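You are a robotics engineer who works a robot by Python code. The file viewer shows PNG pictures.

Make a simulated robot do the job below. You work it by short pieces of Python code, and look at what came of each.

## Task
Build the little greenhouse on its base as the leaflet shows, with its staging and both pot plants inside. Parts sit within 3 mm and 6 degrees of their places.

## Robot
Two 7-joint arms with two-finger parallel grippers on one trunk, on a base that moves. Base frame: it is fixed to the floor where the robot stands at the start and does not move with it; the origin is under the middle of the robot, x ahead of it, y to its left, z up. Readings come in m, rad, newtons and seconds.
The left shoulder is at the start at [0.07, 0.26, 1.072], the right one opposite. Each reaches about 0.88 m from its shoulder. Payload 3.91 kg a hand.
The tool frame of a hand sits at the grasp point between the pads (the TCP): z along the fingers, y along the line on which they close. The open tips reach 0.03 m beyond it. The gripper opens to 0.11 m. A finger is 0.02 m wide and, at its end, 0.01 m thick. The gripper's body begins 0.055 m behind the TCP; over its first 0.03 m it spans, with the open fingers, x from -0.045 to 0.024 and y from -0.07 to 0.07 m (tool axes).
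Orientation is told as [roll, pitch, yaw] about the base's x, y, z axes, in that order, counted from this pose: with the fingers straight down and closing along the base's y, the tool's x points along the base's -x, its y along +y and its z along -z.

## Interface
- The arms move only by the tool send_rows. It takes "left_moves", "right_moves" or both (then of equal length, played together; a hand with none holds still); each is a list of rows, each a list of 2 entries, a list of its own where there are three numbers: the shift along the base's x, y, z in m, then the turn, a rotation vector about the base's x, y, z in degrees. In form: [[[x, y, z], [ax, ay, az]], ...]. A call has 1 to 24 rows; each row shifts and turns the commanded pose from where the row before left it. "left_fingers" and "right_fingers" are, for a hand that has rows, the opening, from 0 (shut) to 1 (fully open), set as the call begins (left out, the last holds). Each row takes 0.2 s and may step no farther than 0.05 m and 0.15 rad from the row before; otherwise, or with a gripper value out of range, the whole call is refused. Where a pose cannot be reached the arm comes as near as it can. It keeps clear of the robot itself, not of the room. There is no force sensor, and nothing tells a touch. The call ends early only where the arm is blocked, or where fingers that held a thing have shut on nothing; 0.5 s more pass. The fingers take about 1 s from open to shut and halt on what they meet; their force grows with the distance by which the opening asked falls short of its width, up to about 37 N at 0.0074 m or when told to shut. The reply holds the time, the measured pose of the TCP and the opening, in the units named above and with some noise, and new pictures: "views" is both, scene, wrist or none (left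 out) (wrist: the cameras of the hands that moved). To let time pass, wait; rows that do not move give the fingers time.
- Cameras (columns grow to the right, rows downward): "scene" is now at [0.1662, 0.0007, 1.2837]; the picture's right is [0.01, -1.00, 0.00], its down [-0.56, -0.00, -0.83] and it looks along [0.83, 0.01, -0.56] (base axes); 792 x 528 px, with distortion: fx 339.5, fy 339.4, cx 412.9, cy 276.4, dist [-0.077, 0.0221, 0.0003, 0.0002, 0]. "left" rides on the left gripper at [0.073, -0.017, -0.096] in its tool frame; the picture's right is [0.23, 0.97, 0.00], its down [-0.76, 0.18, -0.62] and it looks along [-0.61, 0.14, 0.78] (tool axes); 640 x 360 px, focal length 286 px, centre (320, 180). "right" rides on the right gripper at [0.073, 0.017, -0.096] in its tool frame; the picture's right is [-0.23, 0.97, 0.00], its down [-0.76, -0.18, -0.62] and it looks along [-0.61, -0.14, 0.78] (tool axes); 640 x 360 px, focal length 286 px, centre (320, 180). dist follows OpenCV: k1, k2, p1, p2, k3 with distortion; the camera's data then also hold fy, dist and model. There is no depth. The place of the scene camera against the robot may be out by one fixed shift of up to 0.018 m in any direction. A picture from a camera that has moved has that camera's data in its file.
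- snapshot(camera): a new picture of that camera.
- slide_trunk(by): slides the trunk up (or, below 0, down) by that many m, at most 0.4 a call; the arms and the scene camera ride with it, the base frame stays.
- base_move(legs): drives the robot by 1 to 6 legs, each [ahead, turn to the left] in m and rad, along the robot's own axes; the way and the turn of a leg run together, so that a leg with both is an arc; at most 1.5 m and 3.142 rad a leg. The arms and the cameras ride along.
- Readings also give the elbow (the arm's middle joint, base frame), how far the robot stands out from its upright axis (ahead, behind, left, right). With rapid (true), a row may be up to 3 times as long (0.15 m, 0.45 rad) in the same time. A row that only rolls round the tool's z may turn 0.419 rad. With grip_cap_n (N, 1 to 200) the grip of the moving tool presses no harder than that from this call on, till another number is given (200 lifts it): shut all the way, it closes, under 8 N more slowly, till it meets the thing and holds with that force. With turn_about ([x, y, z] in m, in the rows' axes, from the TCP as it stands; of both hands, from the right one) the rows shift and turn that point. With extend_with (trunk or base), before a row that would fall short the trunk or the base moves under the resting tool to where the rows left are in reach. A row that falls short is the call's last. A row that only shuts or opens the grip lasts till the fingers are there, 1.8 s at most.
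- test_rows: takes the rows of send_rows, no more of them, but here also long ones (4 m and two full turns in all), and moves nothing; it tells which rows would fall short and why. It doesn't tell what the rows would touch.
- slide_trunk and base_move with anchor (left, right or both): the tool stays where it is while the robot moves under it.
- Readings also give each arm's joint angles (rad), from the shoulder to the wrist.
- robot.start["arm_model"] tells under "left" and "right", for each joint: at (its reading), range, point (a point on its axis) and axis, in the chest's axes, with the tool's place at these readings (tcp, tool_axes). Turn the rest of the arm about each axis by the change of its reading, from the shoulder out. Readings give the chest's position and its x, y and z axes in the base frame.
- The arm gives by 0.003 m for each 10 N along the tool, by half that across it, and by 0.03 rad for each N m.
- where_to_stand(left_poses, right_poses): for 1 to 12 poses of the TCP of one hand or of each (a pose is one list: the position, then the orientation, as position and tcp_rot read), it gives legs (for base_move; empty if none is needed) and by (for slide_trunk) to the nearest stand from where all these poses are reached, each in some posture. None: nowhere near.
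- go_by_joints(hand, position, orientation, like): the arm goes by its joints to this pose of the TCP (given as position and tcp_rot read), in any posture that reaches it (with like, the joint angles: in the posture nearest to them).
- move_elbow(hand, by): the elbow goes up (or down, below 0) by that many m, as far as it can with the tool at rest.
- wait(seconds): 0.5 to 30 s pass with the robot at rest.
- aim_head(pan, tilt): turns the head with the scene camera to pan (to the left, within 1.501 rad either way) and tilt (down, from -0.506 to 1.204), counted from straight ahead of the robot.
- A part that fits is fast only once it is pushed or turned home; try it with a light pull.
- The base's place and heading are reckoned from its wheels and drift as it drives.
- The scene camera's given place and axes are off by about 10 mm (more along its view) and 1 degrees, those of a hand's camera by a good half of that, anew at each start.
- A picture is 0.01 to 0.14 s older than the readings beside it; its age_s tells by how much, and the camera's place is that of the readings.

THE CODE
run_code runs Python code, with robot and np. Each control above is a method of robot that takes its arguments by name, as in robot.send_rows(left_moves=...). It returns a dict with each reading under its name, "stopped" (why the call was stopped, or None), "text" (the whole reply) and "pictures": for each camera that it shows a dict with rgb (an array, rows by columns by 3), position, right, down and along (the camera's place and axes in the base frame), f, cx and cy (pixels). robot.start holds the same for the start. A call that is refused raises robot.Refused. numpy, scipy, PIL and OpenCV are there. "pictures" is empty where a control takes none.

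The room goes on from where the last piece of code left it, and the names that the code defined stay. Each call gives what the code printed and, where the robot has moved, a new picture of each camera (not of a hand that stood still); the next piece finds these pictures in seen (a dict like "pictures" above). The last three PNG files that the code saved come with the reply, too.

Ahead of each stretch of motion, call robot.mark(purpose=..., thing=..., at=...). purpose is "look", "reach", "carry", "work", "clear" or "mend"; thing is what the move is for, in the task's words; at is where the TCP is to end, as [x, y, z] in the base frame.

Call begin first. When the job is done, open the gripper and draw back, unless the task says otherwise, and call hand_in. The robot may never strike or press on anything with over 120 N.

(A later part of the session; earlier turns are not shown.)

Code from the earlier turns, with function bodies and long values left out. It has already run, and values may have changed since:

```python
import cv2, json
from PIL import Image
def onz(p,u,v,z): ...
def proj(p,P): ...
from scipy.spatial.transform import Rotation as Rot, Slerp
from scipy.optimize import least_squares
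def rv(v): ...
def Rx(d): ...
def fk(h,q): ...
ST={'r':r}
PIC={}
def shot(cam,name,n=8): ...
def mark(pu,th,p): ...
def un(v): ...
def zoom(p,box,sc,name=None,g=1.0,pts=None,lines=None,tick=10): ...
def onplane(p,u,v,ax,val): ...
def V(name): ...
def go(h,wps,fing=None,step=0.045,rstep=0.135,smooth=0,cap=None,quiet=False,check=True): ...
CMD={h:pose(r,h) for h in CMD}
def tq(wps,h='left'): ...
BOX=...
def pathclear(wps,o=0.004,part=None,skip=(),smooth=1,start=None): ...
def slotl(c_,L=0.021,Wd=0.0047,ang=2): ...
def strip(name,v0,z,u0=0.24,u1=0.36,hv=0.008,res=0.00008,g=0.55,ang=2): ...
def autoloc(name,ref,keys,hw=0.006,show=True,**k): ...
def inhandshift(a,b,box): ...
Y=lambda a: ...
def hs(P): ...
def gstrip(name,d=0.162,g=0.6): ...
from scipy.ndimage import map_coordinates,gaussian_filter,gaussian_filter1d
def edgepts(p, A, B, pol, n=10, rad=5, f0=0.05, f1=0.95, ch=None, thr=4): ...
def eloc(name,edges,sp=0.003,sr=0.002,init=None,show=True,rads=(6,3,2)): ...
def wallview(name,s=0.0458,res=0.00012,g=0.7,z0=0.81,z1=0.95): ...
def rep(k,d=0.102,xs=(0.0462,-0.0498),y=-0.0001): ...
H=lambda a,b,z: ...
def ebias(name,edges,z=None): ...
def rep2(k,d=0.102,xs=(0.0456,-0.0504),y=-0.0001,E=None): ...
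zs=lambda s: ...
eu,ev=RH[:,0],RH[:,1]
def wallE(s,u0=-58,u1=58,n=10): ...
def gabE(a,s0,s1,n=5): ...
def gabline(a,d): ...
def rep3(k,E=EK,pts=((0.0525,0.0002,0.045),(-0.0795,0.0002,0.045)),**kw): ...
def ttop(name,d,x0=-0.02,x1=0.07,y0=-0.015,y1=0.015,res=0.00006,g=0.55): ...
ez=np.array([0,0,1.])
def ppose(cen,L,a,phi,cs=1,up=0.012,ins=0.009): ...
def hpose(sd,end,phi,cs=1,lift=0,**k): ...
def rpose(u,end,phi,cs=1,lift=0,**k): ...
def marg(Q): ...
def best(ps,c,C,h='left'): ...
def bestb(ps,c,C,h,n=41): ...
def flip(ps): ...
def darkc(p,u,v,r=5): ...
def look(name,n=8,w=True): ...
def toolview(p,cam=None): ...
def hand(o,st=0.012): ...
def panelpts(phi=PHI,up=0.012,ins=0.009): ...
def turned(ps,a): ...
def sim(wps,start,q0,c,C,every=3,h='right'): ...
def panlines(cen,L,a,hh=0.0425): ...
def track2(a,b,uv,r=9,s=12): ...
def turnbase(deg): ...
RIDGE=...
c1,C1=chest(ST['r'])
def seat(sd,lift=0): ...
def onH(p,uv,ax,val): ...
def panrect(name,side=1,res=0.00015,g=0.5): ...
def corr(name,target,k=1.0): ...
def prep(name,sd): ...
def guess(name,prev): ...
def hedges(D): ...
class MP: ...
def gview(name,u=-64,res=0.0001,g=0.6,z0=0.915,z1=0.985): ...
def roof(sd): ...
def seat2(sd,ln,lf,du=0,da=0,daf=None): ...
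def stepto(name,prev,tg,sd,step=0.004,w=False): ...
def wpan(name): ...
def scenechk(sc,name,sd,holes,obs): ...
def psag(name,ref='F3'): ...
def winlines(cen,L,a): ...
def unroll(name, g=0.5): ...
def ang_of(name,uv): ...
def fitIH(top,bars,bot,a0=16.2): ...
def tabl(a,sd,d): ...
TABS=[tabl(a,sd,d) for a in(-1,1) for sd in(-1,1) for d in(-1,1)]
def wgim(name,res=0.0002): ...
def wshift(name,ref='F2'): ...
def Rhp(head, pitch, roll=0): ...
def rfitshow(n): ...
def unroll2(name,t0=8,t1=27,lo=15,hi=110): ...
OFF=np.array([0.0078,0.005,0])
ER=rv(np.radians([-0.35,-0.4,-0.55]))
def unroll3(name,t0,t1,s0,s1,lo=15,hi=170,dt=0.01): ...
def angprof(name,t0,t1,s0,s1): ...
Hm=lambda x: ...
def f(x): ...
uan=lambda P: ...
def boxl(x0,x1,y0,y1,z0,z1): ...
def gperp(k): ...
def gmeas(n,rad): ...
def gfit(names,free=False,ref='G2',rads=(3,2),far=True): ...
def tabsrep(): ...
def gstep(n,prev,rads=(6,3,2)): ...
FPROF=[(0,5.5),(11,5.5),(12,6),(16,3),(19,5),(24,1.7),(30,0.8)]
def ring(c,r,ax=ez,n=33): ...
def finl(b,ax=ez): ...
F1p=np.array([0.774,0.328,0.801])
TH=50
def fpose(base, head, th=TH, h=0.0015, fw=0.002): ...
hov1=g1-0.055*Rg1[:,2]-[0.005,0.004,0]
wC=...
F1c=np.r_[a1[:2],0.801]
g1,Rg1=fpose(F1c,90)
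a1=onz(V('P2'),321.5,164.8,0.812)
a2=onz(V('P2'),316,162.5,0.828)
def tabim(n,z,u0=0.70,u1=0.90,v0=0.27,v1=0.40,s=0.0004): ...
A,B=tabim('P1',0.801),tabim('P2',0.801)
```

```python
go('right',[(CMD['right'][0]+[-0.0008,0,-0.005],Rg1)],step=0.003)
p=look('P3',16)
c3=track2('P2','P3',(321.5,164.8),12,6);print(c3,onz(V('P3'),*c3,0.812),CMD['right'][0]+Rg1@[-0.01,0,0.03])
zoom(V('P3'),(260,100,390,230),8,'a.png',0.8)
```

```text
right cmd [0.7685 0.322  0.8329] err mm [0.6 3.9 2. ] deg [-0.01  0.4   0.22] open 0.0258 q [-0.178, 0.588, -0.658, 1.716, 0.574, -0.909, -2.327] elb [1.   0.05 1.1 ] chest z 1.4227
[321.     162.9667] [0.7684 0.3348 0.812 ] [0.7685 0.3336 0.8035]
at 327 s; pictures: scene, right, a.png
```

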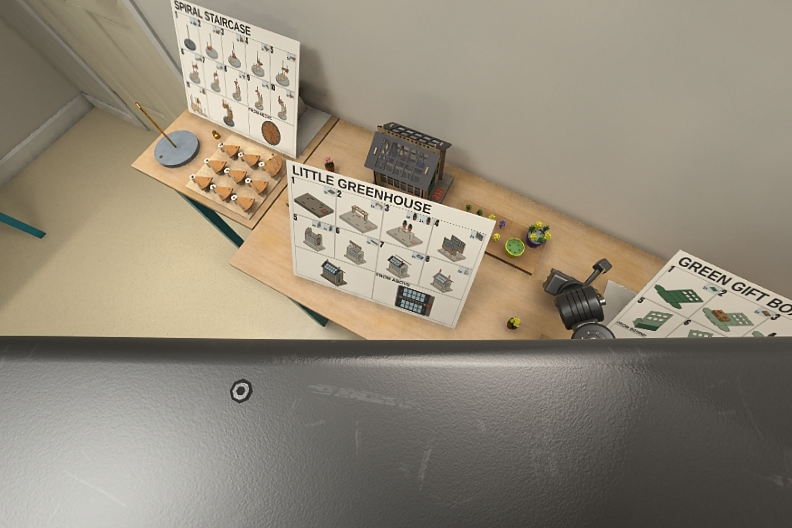

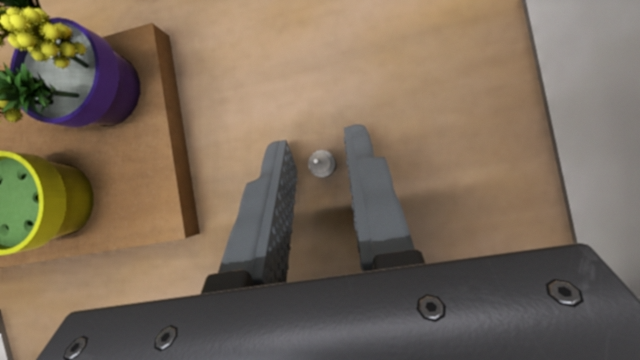

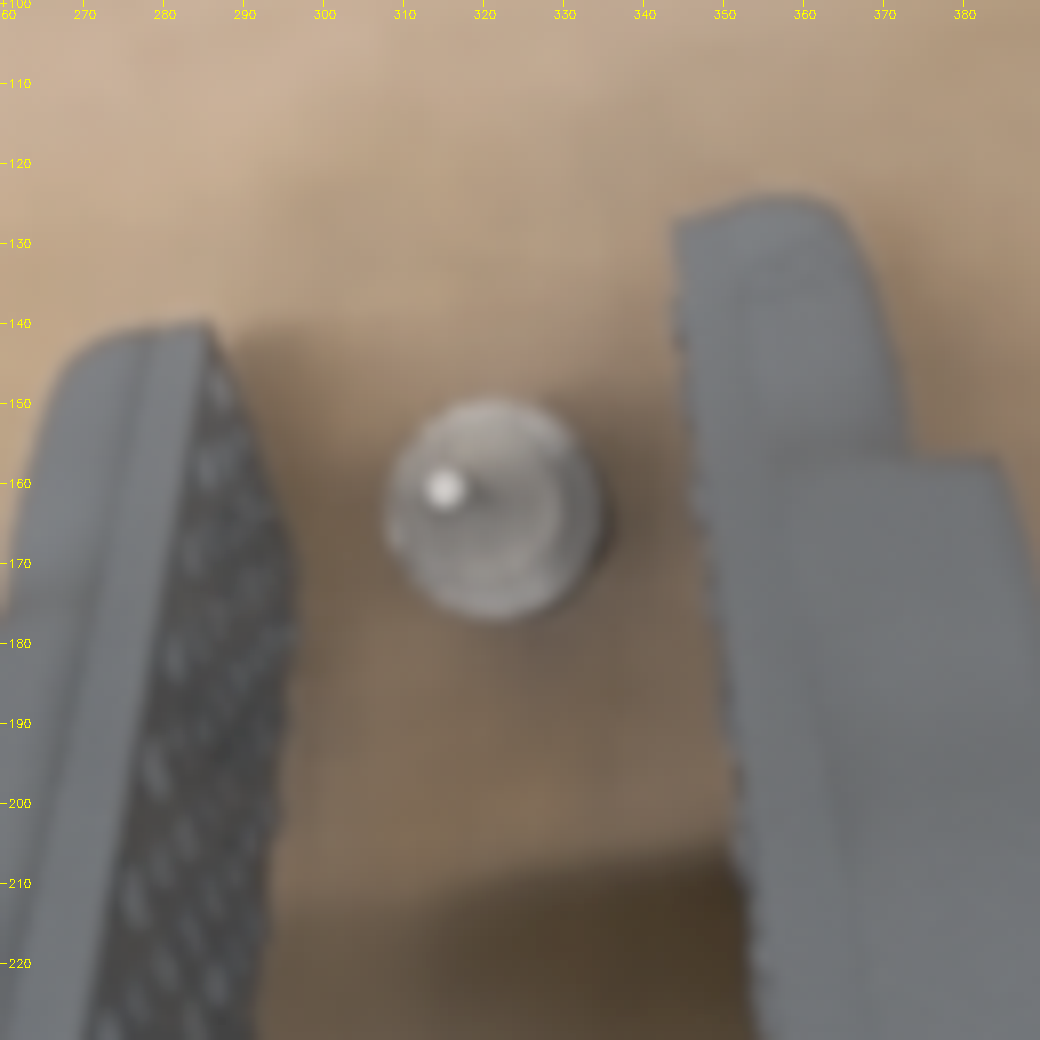

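```python
def enh(im):
    g=im.astype(float).mean(2);g=np.clip((g-60)/(190-60),0,1);return (255*g).astype('u1')
Image.fromarray(np.vstack([enh(tabim(n,0.801,0.72,0.84,0.30,0.36,0.0001)) for n in('P2','P3')])).save('a.png')
for n in('P1','P2','P3'):
    im=tabim(n,0.801,0.68,0.90,0.335,0.365,0.0002);g=im.astype(float).mean((0,2));d=gaussian_filter1d(g,2.5,order=1)
    i0=d[:200].argmin();i=d[:200].argmax();j=900+d[900:].argmin();j1=900+d[900:].argmax();print(n,[round(680+k*0.2,1) for k in(i0,i,j,j1)],V(n)['position'][2],fk('right',np.array(PIC[n]['r']['right_joint angles']))[0][2]+PIC[n]['r']['chest position'][2])
s=PIC['scG6'];zoom(s,(500,215,630,345),8,'b.png')
```

```text
P1 [np.float64(687.0), np.float64(693.8), np.float64(876.6), np.float64(878.2)] 0.9888756104148305 0.8749600272807974
P2 [np.float64(685.2), np.float64(694.0), np.float64(875.4), np.float64(877.0)] 0.9527431660432866 0.8390286075699167
P3 [np.float64(685.0), np.float64(694.0), np.float64(874.8), np.float64(876.6)] 0.9477431660432867 0.8349221501889053
at 327 s; pictures: a.png, b.png
```

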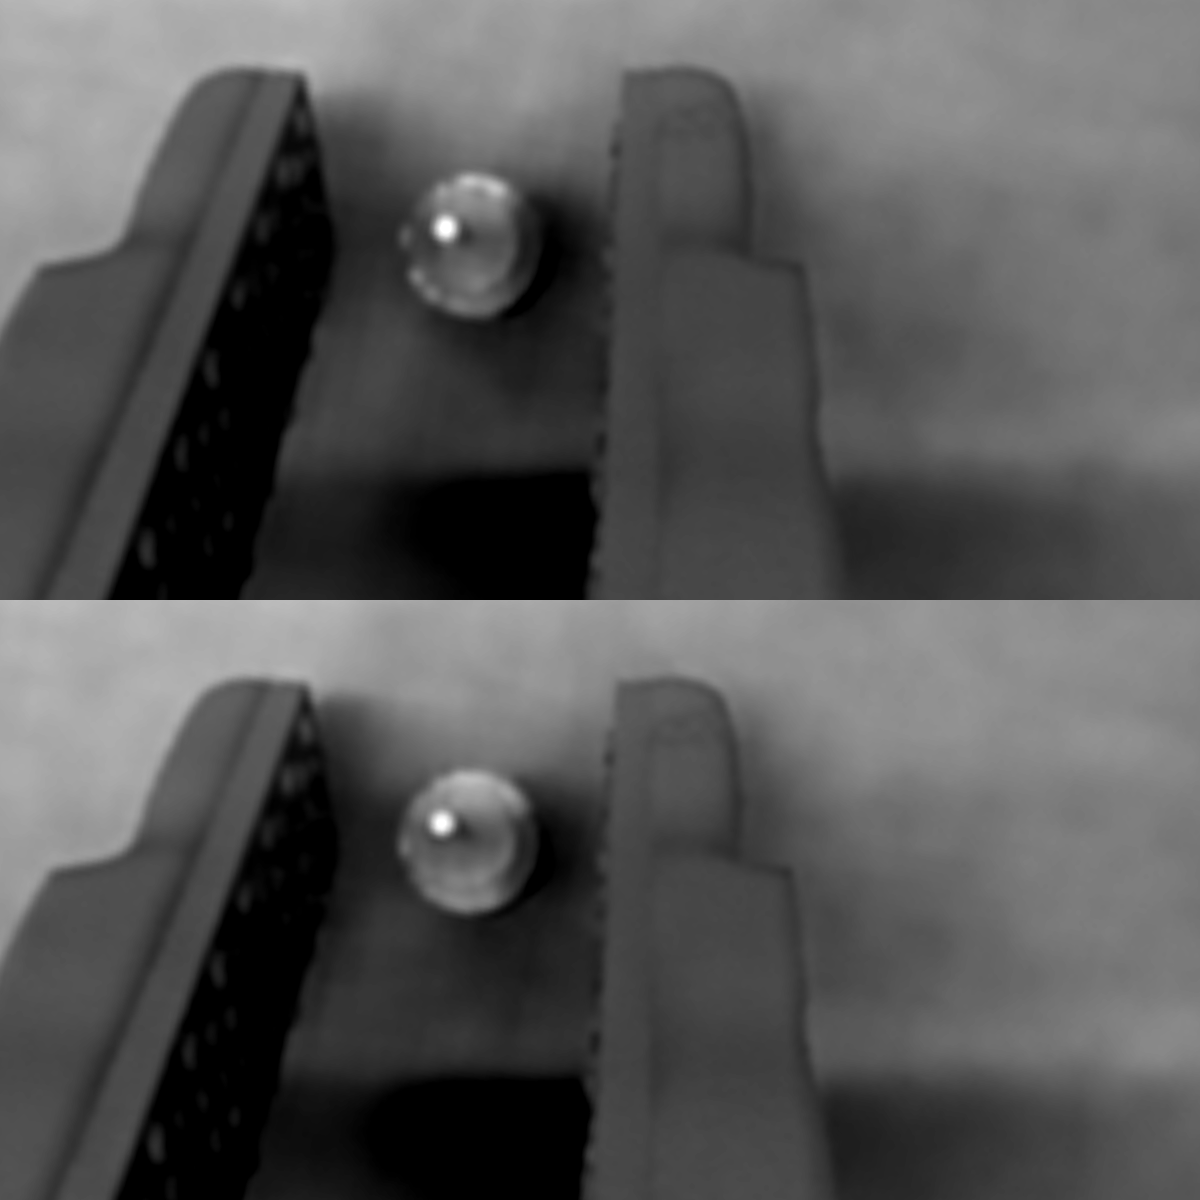

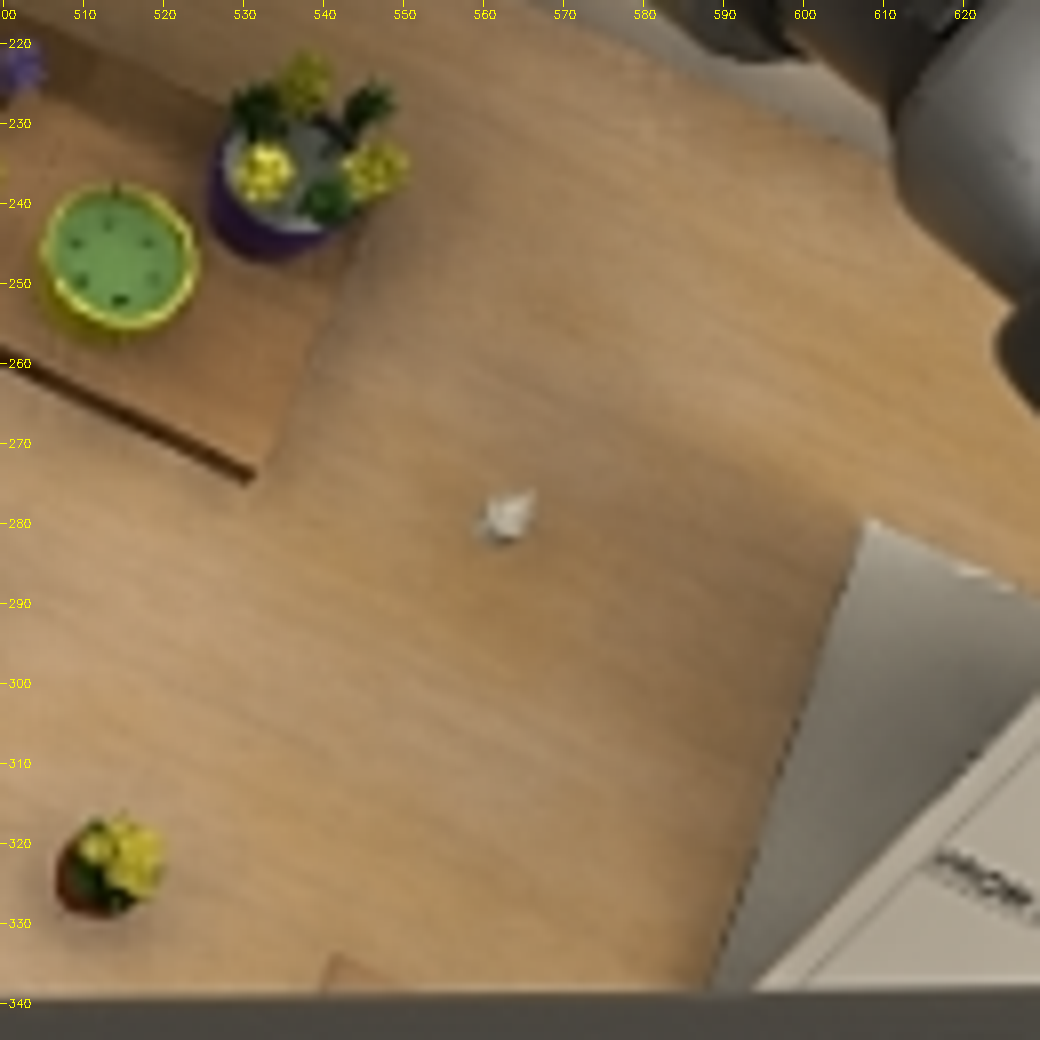

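```python
s=PIC['scG6'];a=onz(s,530.2,275.6,0.801);b=onz(s,607.3,280,0.801);c=onz(s,587.8,338,0.801);print(a,b,c,onz(s,561.3,280.6,0.801),s['position'])
print('corner to corner',np.linalg.norm(a-b),np.linalg.norm(onz(V('P2'),203,232,0.801)-onz(V('P2'),517.5,3.5,0.801)))
print('roof near eave',onz(s,363.6,165.3,0.930),onz(s,425.7,191.2,0.930),np.linalg.norm(onz(s,363.6,165.3,0.930)-onz(s,425.7,191.2,0.930)))
print('tabs',np.linalg.norm(onz(s,374.7,150.5,0.958)-onz(s,426.1,170.1,0.958)))
Image.fromarray(np.hstack([zoom(PIC['N2'],(190,0,240,60),10),zoom(PIC['N2'],(325,0,375,60),10)])).save('a.png')
print(onz(V('N2'),204,54,0.801),onz(V('N2'),343.5,54,0.801))
```

```text
[0.6746 0.3107 0.801 ] [0.8524 0.3926 0.801 ] [0.8527 0.2287 0.801 ] [0.7485 0.3352 0.801 ] [ 0.5617 -0.0928  1.5762]
corner to corner 0.19575221421547598 0.20189838229378076
roof near eave [0.2077 0.3212 0.93  ] [0.3711 0.3247 0.93  ] 0.1634043539198514
tabs 0.13077067341797297
[0.7073 0.2841 0.801 ] [0.8796 0.2021 0.801 ]
at 327 s; pictures: a.png
```

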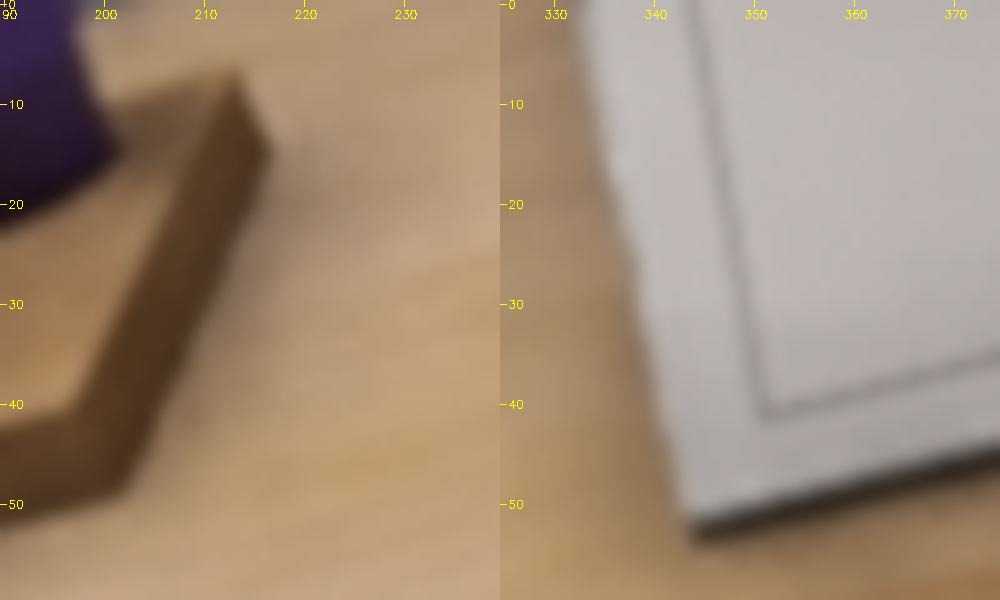

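```python
go('right',[CMD['right']],fing=0.0,cap=25)
look('P4',16,w=False)
tpeg,Rpeg=fpose(H(-66,0,0.9905),160)
mark('carry','first finial',tpeg-OFF)
go('right',[(CMD['right'][0]+[-0.003,0,0.03],Rg1)],step=0.012)
look('P5',16,w=False)
Image.fromarray(np.hstack([zoom(PIC[k],(290,130,350,200),8,None,0.7) for k in('P3','P4','P5')])).save('a.png')
```

```text
right cmd [0.7685 0.322  0.8329] err mm [0.3 3.8 1.8] deg [-0.01  0.31  0.2 ] open 0.0121 q [-0.178, 0.588, -0.658, 1.716, 0.576, -0.909, -2.328] elb [1.   0.05 1.1 ] chest z 1.4227
right cmd [0.7655 0.322  0.8629] err mm [-0.2  3.7  2.4] deg [-0.01  0.31  0.2 ] open 0.0121 q [-0.18, 0.621, -0.665, 1.826, 0.632, -0.995, -2.381] elb [1.01 0.05 1.1 ] chest z 1.4227
at 329 s; pictures: scene, right, a.png
```

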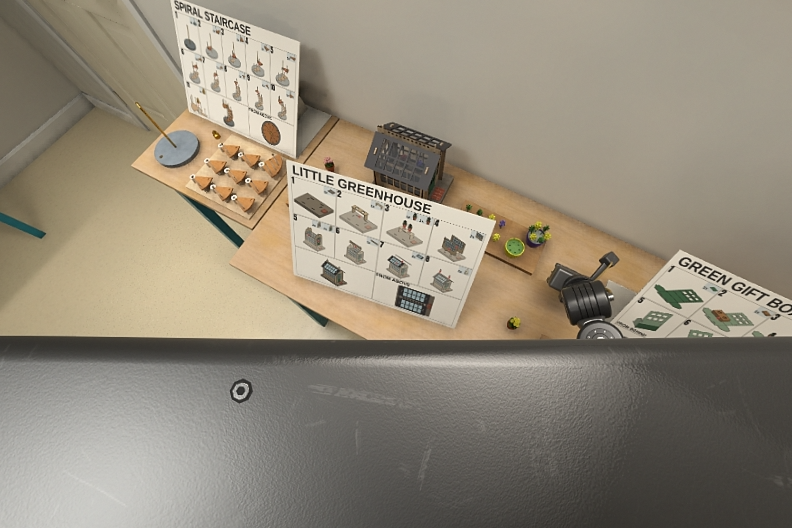

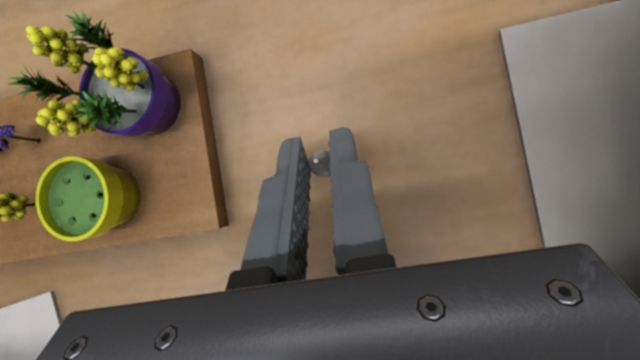

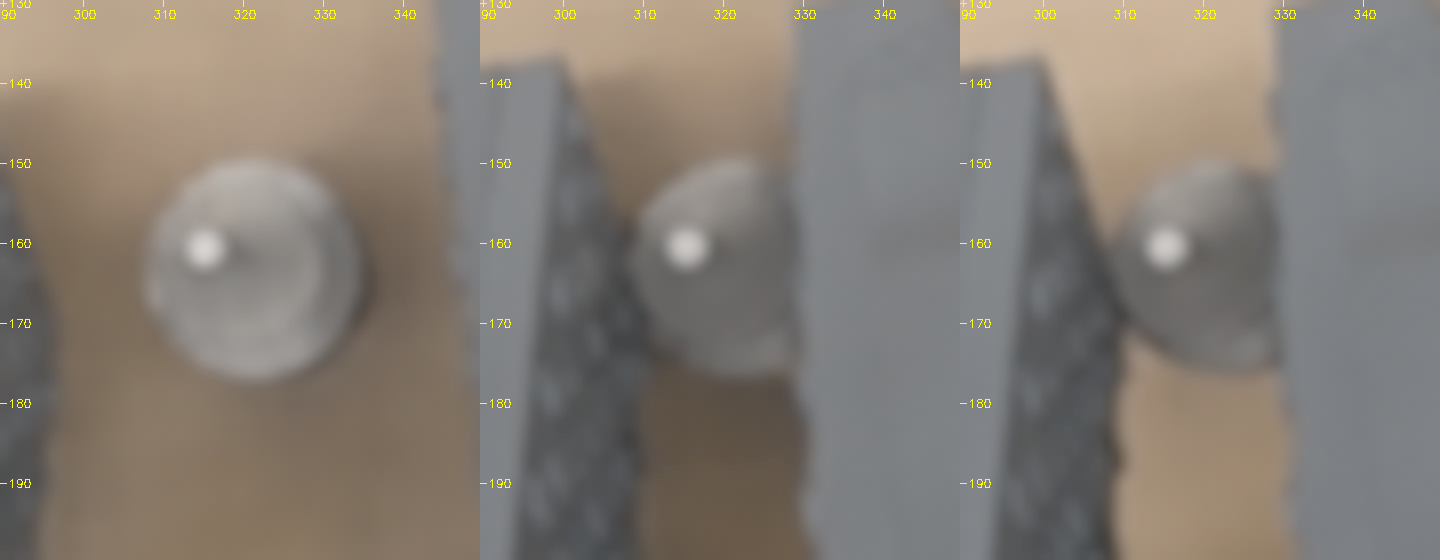

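```python
def blob(n,uv,r=4):
    g=PIC[n]['rgb'].astype(float).mean(2);x,y=int(round(uv[0])),int(round(uv[1]));w=g[y-r:y+r+1,x-r:x+r+1];w=np.clip(w-(w.max()+np.median(w))/2,0,None);Y_,X_=np.mgrid[-r:r+1,-r:r+1]
    return np.array([x+(w*X_).sum()/w.sum(),y+(w*Y_).sum()/w.sum()]).round(2)
for n in('P3','P4','P5'): print(n,blob(n,(315.3,160.5)))
tv=toolview(PIC['P5']);tip=blob('P5',(315.3,160.5))
print('on y=0: tip',onplane(tv,*tip,1,-0.0002)*1000,'collar',onplane(tv,321.3,163,1,-0.0002)*1000)
t_,R_=PIC['P4']['cmd'];ft=R_.T@(onz(V('P4'),*tip,0.827)-t_);fc=R_.T@(onz(V('P4'),321.3,163,0.811)-t_);print(ft*1000,fc*1000,un(ft-fc),R_.T@ez)
FAX=R_.T@Rx(0.4)@ez;FB=(ft-0.027*FAX+fc-0.011*FAX)/2;print('foot in tool',FB*1000)
def fplace(base,head,th=TH+0.4):
    R=Rhp(head,th);return np.array(base)-R@FB,R
FIN=np.concatenate(finl(FB,FAX))
PEG1=H(-66,0,0.990);tpeg,Rpeg=fplace(PEG1,182);Rc=ER.T@Rpeg
hv=tpeg-OFF+0.028*ez+0.022*eu
wD=[((0.74,0.32,0.935),Rhp(99,50)),((0.65,0.34,1.02),Rhp(130,48)),((0.50,0.385,1.075),Rhp(168,48)),((0.36,0.398,1.07),Rhp(180,50)),(hv,Rc)]
qe=sim(wD+[(tpeg-OFF,Rc)],CMD['right'],ST['r']['right_joint angles'],c1,C1,every=2)
print(tq(wD+[(tpeg-OFF-[0.005,0,0.01],Rc)],'right'));pathclear(wD,0.012,FIN)
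```

```text
P3 [315.04 160.51]
P4 [315.31 160.19]
P5 [315.22 160.19]
on y=0: tip [ 6.9645 -0.2    11.5743] collar [-4.7919 -0.2    25.9213]
[ 6.1216 -0.4215 12.8506] [-4.2108 -0.0703 25.0672] [ 0.6456 -0.0219 -0.7634] [ 0.6428  0.     -0.766 ]
foot in tool [-11.1556  -0.2459  33.5986]
worst 0.0 17
[-0.17  0.66 -0.69  1.97  0.67 -1.08 -2.48] elb [1.02 0.06 1.11] wr [0.76 0.2  1.05] clr [0.139]
[-0.13  0.76 -0.62  2.13  0.26 -1.15 -2.31] elb [1.04 0.1  1.14] wr [0.75 0.21 1.11] clr [0.137]
[ 0.06  0.83 -0.54  2.18 -0.48 -1.07 -1.84] elb [1.03 0.15 1.16] wr [0.74 0.23 1.15] clr [0.119]
[ 0.32  0.81 -0.59  2.13 -0.86 -0.89 -1.68] elb [0.99 0.21 1.17] wr [0.71 0.27 1.17] clr [0.118]
[ 0.53  0.72 -0.65  1.98 -1.04 -0.68 -1.76] elb [0.94 0.25 1.18] wr [0.67 0.32 1.2 ] clr [0.11]
[ 0.74  0.6  -0.73  1.75 -1.13 -0.49 -1.94] elb [0.88 0.29 1.2 ] wr [0.61 0.36 1.21] clr [0.107]
[ 0.9   0.4  -0.84  1.44 -1.12 -0.43 -2.1 ] elb [0.79 0.31 1.22] wr [0.52 0.39 1.22] clr [0.119]
[ 1.03  0.18 -0.93  1.04 -1.04 -0.35 -2.3 ] elb [0.69 0.3  1.24] wr [0.43 0.4  1.21] clr [0.109]
[ 1.16 -0.14 -1.07  0.35 -0.86 -0.08 -2.56] elb [0.58 0.26 1.29] wr [0.36 0.4  1.17] clr [0.124]
[ 1.16 -0.14 -1.07  0.35 -0.86 -0.08 -2.56] elb [0.58 0.26 1.29] wr [0.36 0.4  1.17] clr [0.124]
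ok
  clear fin1 9.3 at [0.762 0.322 0.872]
  clear hridge 18.1 at [0.259 0.397 1.051]
  clear vase 29.0 at [0.734 0.322 0.936]
  clear roofA 36.0 at [0.259 0.397 1.051]
at 329 s; pictures: scene
```

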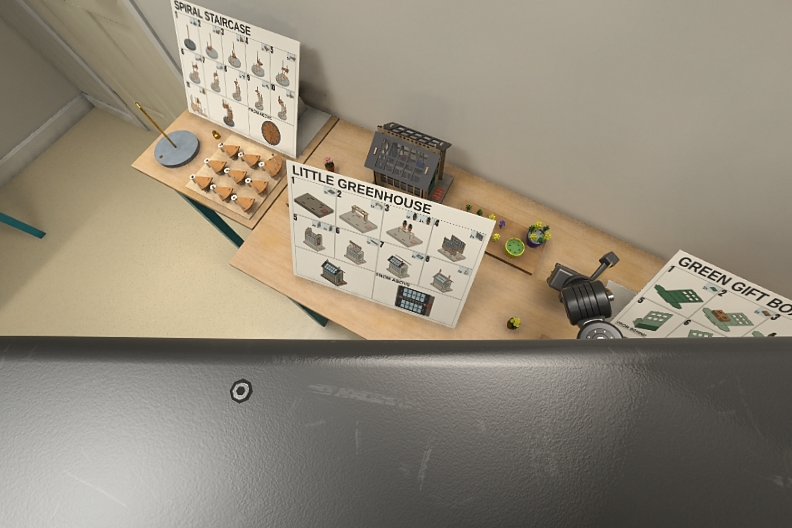

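```python
BOX.pop('fin1',None)
HD1=165;tpeg,Rpeg=fplace(PEG1,HD1);Rc=ER.T@Rpeg
hv=tpeg-OFF+0.026*ez+0.026*eu-0.003*ev
wD=[((0.745,0.32,0.935),Rhp(97,50)),((0.65,0.34,1.02),Rhp(127,48)),((0.50,0.385,1.075),Rhp(160,48)),((0.36,0.396,1.068),Rhp(165,50)),(hv,Rc)]
qe=sim(wD+[(tpeg-OFF,Rc)],CMD['right'],ST['r']['right_joint angles'],c1,C1,every=4)
r_=tq(wD+[(tpeg-OFF-[0.005,0,0.01],Rc)],'right');print(r_);pathclear(wD,0.012,FIN);assert r_=='ok' and qe[3]>0.5
mark('carry','first finial',tpeg-OFF)
go('right',wD,step=0.04,rstep=0.12,smooth=1)
p=look('Q1',16);sc=shot('scene','scQ1',8)
t_,R_=PIC['Q1']['cmd'];PIC['Q1']['fit']=(t_+OFF,ER@R_)
zoom(V('Q1'),(160,20,480,280),4,'a.png',0.7,lines=[TABS,RIDGE],tick=20)
```

```text
worst 0.0 16
[-0.17  0.66 -0.7   1.97  0.71 -1.08 -2.5 ] elb [1.02 0.06 1.11] wr [0.76 0.2  1.05] clr [0.139]
[ 0.06  0.8  -0.52  2.19 -0.51 -1.11 -1.82] elb [1.02 0.15 1.15] wr [0.73 0.23 1.15] clr [0.12]
[ 0.58  0.65 -0.64  1.94 -1.1  -0.73 -1.73] elb [0.91 0.26 1.17] wr [0.64 0.32 1.2 ] clr [0.102]
[ 0.88  0.28 -0.82  1.39 -1.05 -0.65 -2.  ] elb [0.75 0.29 1.2 ] wr [0.48 0.36 1.21] clr [0.139]
[ 1.   -0.04 -0.95  0.79 -0.73 -0.51 -2.3 ] elb [0.62 0.26 1.23] wr [0.35 0.36 1.17] clr [0.108]
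ok
  clear hridge 16.1 at [0.263 0.39  1.049]
  clear vase 30.6 at [0.731 0.324 0.944]
  clear roofA 34.1 at [0.263 0.39  1.049]
  clear table 38.4 at [0.763 0.322 0.872]
right cmd [0.2626 0.3905 1.049 ] err mm [-2.1  3.8 -0.7] deg [-0.43  0.32  0.02] open 0.0121 q [0.988, 0.049, -0.918, 0.981, -0.843, -0.564, -2.187] elb [0.65 0.27 1.23] chest z 1.4216
at 335 s; pictures: scene, right, a.png
```

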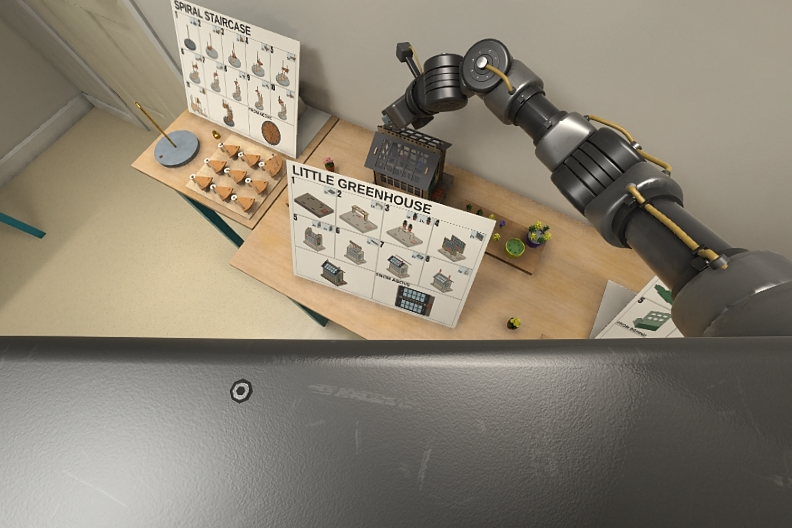

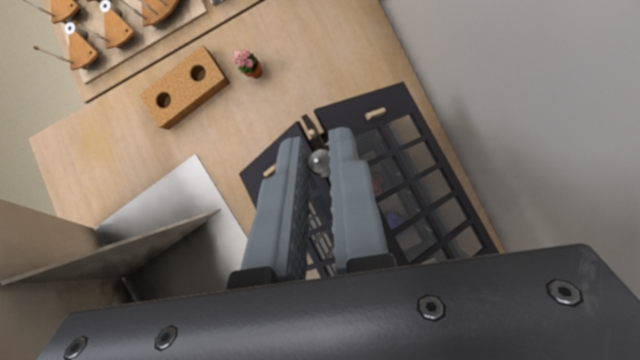

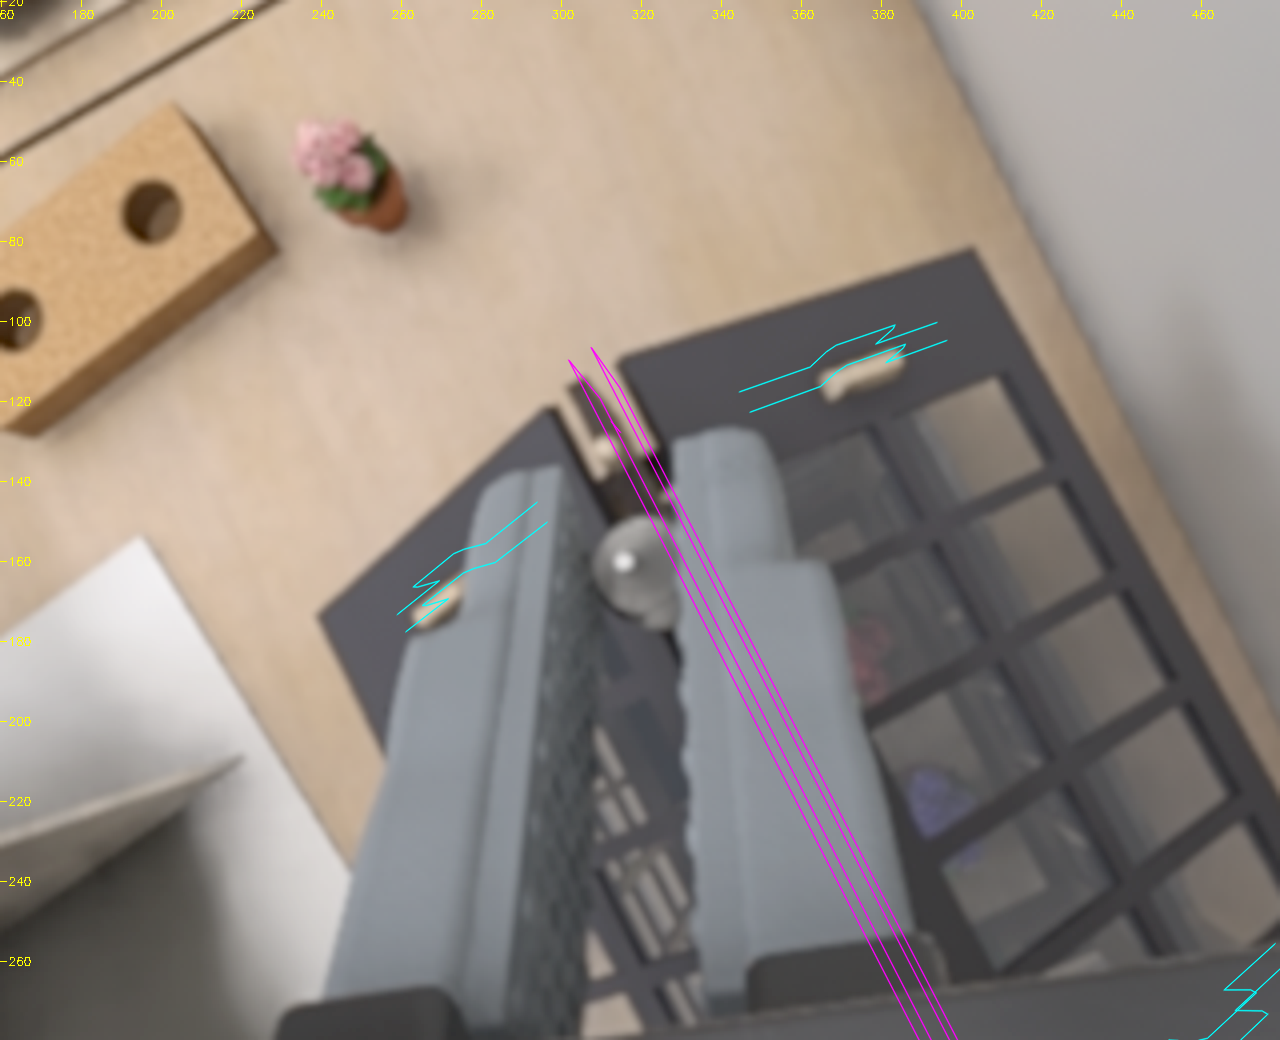

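```python
def rp(sd,l,a,n=2):
    cen_,a2,n2=roof(sd);return cen_+(l*eu+a*a2+n*n2)/1000
RE={'f_end':(rp(1,-83,40),rp(1,-83,-42),-eu,10),'n_end':(rp(-1,-83,40),rp(-1,-83,-42),-eu,10),'f_eave':(rp(1,-80,-44.5),rp(1,60,-44.5),ev,14),'n_eave':(rp(-1,-80,-44.5),rp(-1,60,-44.5),-ev,20)}
RO={k:0. for k in RE}
def fmask(n,o=0.0125):
    m=np.zeros((360,640),'u1')
    cv2.fillPoly(m,[np.array([(277,139),(302,134),(311,170),(309,290),(222,295),(240,262),(259,178),(273,170)]),np.array([(326,127),(351,123),(360,157),(370,158),(390,252),(400,270),(329,280)]),np.array([(0,330),(72,308),(585,239),(640,290),(640,360),(0,360)])],1)
    cv2.circle(m,(322,163),16,1,-1);return cv2.dilate(m,np.ones((7,7),'u1'))
FM=fmask('Q1')
def rfit(n,rads=(8,3,2),E=None,R0=None,sr=0.004,cal=False,show=True):
    E=E or RE;R0=PIC[n]['fit'][1] if R0 is None else R0
    for rad in rads:
        v=V(n);M=[(k,x,u,nn) for k,(A,B,pol,m) in E.items() for x,u,nn in edgepts(v,A,B,pol,m,rad,0,1,thr=5) if not FM[int(u[1]),int(u[0])] and not FM[tuple(proj(v,x)[0][::-1].astype(int))]]
        t_,R_=PIC[n]['fit'];X=np.array([m[1]+RO.get(m[0],0)*E[m[0]][2] for m in M]);U=np.array([m[2] for m in M]);N_=np.array([m[3] for m in M])
        def f(x):
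            R2=rv(x[3:])@R_;PIC['tmp']=dict(PIC[n],fit=(t_+x[:3],R2));return np.r_[((proj(V('tmp'),X)-U)*N_).sum(1)/0.8,Rot.from_matrix(R2@R0.T).as_rotvec()/[sr,sr,0.02]]
        so=least_squares(f,np.zeros(6),x_scale=1e-3,loss='soft_l1');PIC[n]['fit']=(t_+so.x[:3],rv(so.x[3:])@R_)
    res={k:so.fun[:len(M)][[m[0]==k for m in M]]*0.8 for k in E}
    if show: print({k:(len(r),round(float(np.median(r)),2),round(float(r.std()),2)) for k,r in res.items() if len(r)});rfitshow(n)
    if cal:
        v=V(n)
        for k in E:
            if len(res[k]):
                m=[m for m in M if m[0]==k];m=m[len(m)//2];s=((proj(v,m[1]+0.001*E[k][2])-proj(v,m[1]))[0]@m[3]);RO[k]=RO.get(k,0)-0.001*np.median(res[k])/s
rfit('Q1',sr=0.006,cal=True);print(RO)
pg=blob('Q1',(310.5,132),3);print(pg,hs(onz(V('Q1'),*pg,0.9975)),blob('Q1',(315.3,160.5)))
zoom(V('Q1'),(285,100,340,150),20,'a.png',0.7,lines=[[np.array(e[:2]) for e in RE.values()],[ring(onz(V('Q1'),*pg,0.9975)-dz*ez,0.002) for dz in(0.001,0.0075)]])
t_,R_=PIC['Q1']['fit'];print('foot',hs(t_+R_@FB),'axis',R_@FAX)
```

```text
{'f_end': (10, -0.32, 0.35), 'n_end': (9, 0.4, 0.06), 'f_eave': (14, -0.01, 0.21), 'n_eave': (4, -0.17, 0.15)}
Q1 fit [0.2674 0.397  1.0532] d [4.8 6.6 4.2] [-0.31 -0.37 -1.09] reading [-2.3  3.7 -0.6] [-0.43  0.32  0.02]
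{'f_end': np.float64(0.00024402124638019888), 'n_end': np.float64(-0.0003324359453373662), 'f_eave': np.float64(6.127809065352051e-06), 'n_eave': np.float64(0.0001554681659905038)}
[310.34 131.5 ] [-67.19  -1.13 997.5 ] [315.37 159.83]
foot [ -42.91   -1.19 1020.24] axis [ 0.0005 -0.0007  1.    ]
at 335 s; pictures: a.png
```

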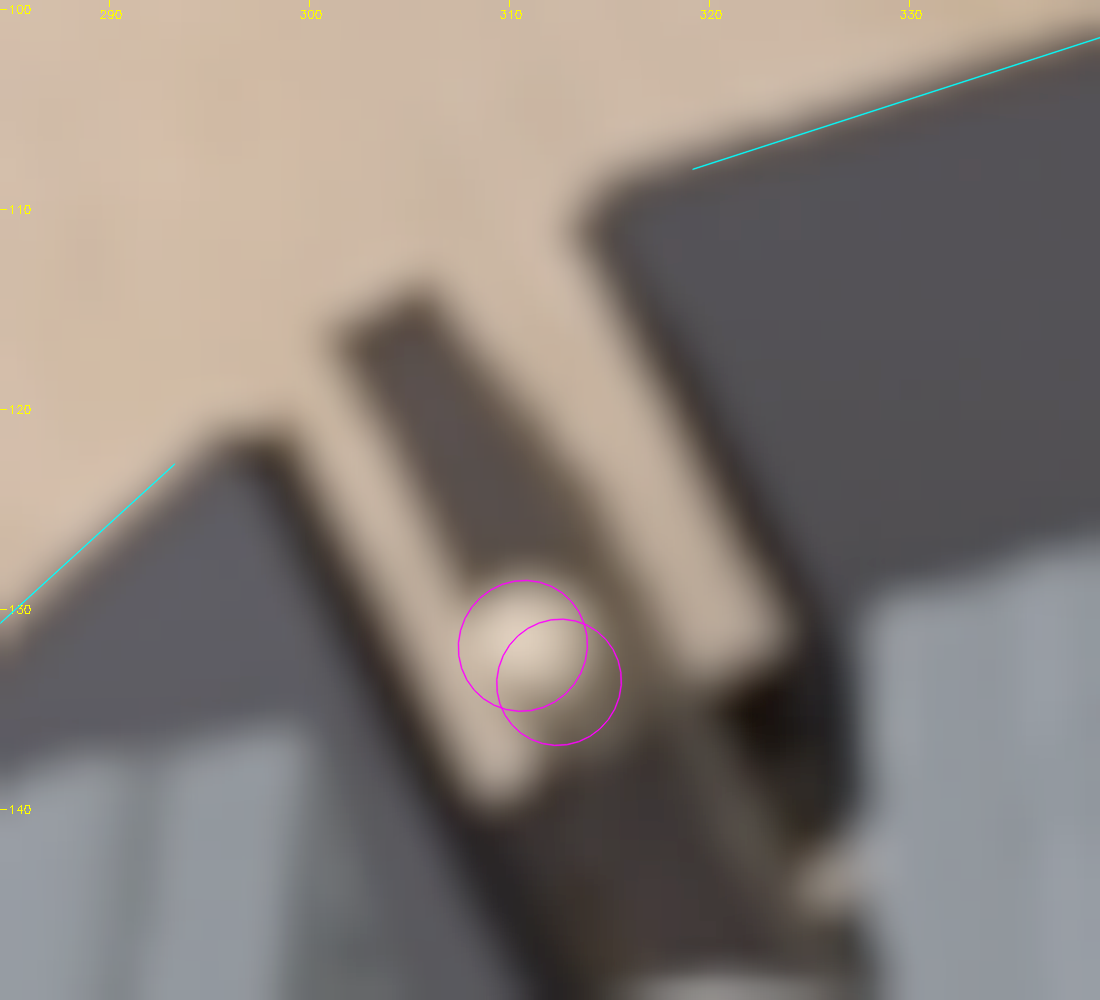

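```python
PG=Hm((-67.1,-1.05,990))
def fmove(n,z,dx=(0,0),step=0.005):
    t_,R_=PIC[n]['fit'];d=np.r_[PG[:2],z]-(t_+R_@FB)+(dx[0]*eu+dx[1]*ev)/1000
    go('right',[(PIC[n]['cmd'][0]+d,CMD['right'][1])],step=step)
def fstep(n,prev,ref='Q1',box=(230,60,440,220)):
    look(n,16);guess(n,prev)
    R0=PIC[n]['tool'][1]@PIC[ref]['tool'][1].T@PIC[ref]['fit'][1]
    rfit(n,R0=R0,sr=0.002);t_,R_=PIC[n]['fit'];print('foot - peg',(hs(t_+R_@FB)-hs(PG)).round(2),'axis',(R_@FAX).round(4),'tip px',blob(n,(315.3,160.2)))
    zoom(V(n),box,6,'a.png',0.7,lines=[[np.array(e[:2]) for e in RE.values()],[ring(PG+dz*ez,0.002) for dz in(0,0.0075)]])
fmove('Q1',1.004,step=0.007)
fstep('Q2','Q1')
```

```text
right cmd [0.2384 0.3898 1.0328] err mm [-0.9  3.7  1.3] deg [-0.39  0.49  0.02] open 0.0121 q [1.012, -0.024, -0.953, 0.819, -0.763, -0.501, -2.257] elb [0.63 0.26 1.24] chest z 1.422
{'f_end': (7, -0.06, 0.23), 'n_end': (2, 0.11, 0.01), 'f_eave': (12, 0.0, 0.0), 'n_eave': (2, -0.02, 0.0)}
Q2 fit [0.2447 0.3975 1.0378] d [6.3 7.7 5.1] [-0.42 -0.27 -0.92] reading [-1.   3.8  1.2] [-0.55  0.41  0.24]
foot - peg [ 1.44  1.03 14.85] axis [0.0022 0.0013 1.    ] tip px [315.38 159.88]
at 337 s; pictures: scene, right, a.png
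```

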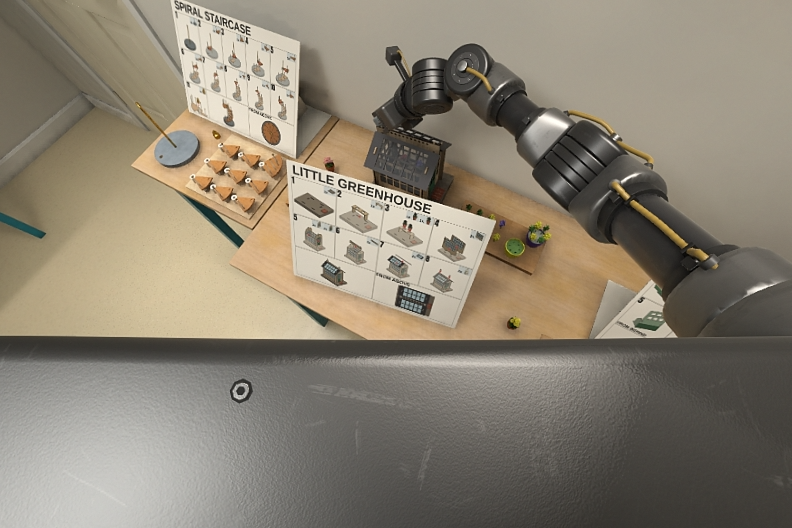

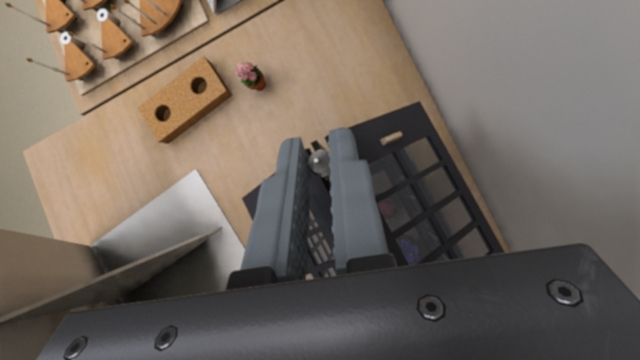

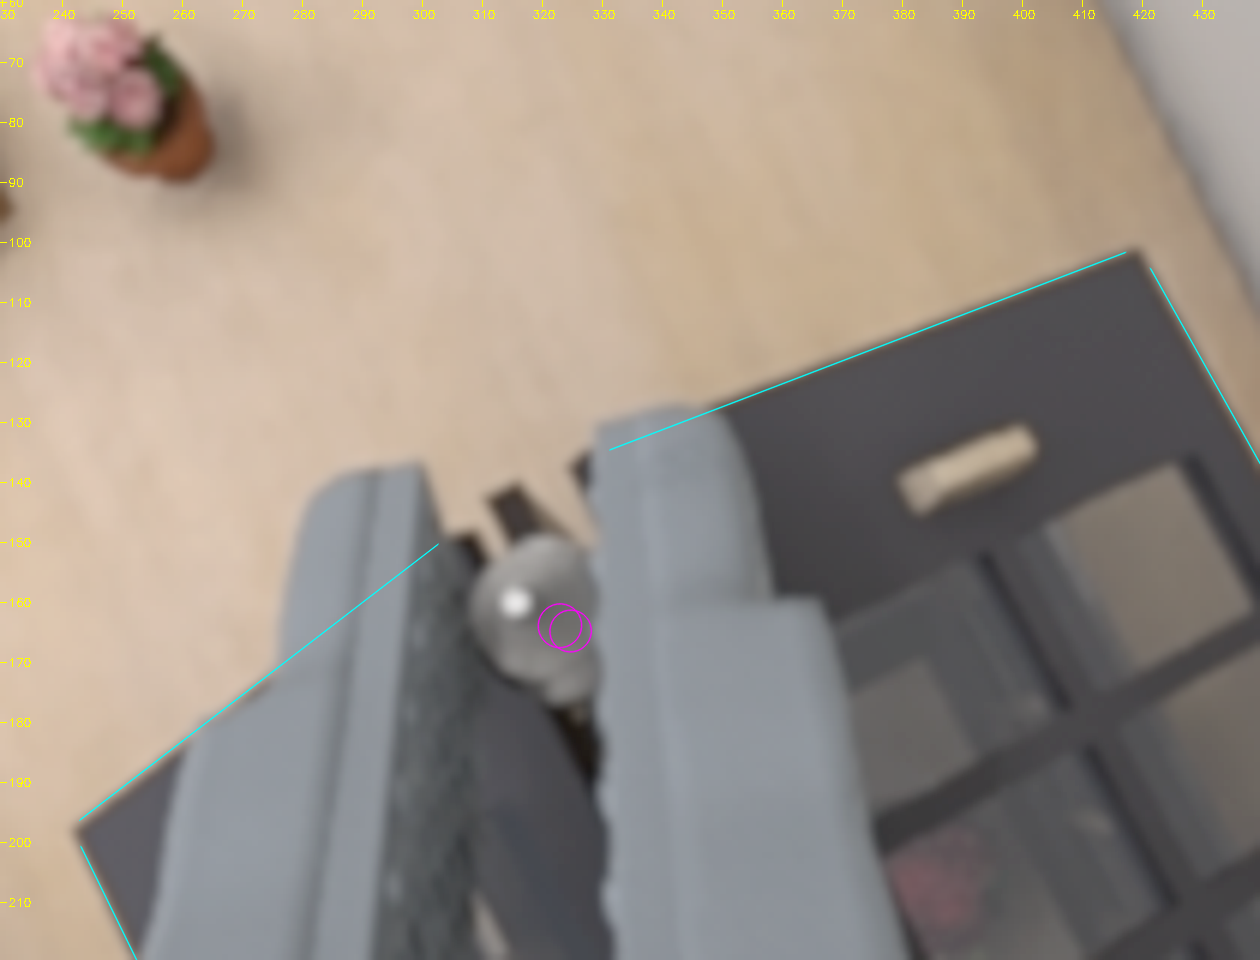

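```python
print(hs(onz(V('Q1'),303.9,114.9,0.99)),hs(onz(V('Q2'),313.2,141.6,0.99)))
fmove('Q2',1.0015,step=0.002)
fstep('Q3','Q2')
e=track2('Q2','Q3',(313.2,141.6),4,6);print(e,hs(onz(V('Q3'),*e,0.99)))
```

```text
[-80.43  -0.39 990.  ] [-82.05  -0.72 990.  ]
right cmd [0.237  0.3887 1.0294] err mm [-1.2  3.4  5.3] deg [-0.35  0.65  0.25] open 0.0121 q [1.014, -0.031, -0.956, 0.806, -0.752, -0.492, -2.265] elb [0.63 0.26 1.24] chest z 1.422
{'f_end': (7, 0.04, 0.19), 'n_end': (2, 0.08, 0.01), 'f_eave': (11, 0.0, 0.04), 'n_eave': (1, -0.02, 0.0)}
Q3 fit [0.2421 0.3965 1.0369] d [5.1 7.8 7.5] [-0.2   0.08 -0.85] reading [-1.4  3.3  5.2] [-0.32  0.76  0.25]
foot - peg [-1.41  0.23 14.  ] axis [ 0.0084 -0.0027  1.    ] tip px [315.32 159.97]
[315.3667 143.4333] [-83.27  -0.79 990.  ]
at 338 s; pictures: scene, a.png
```

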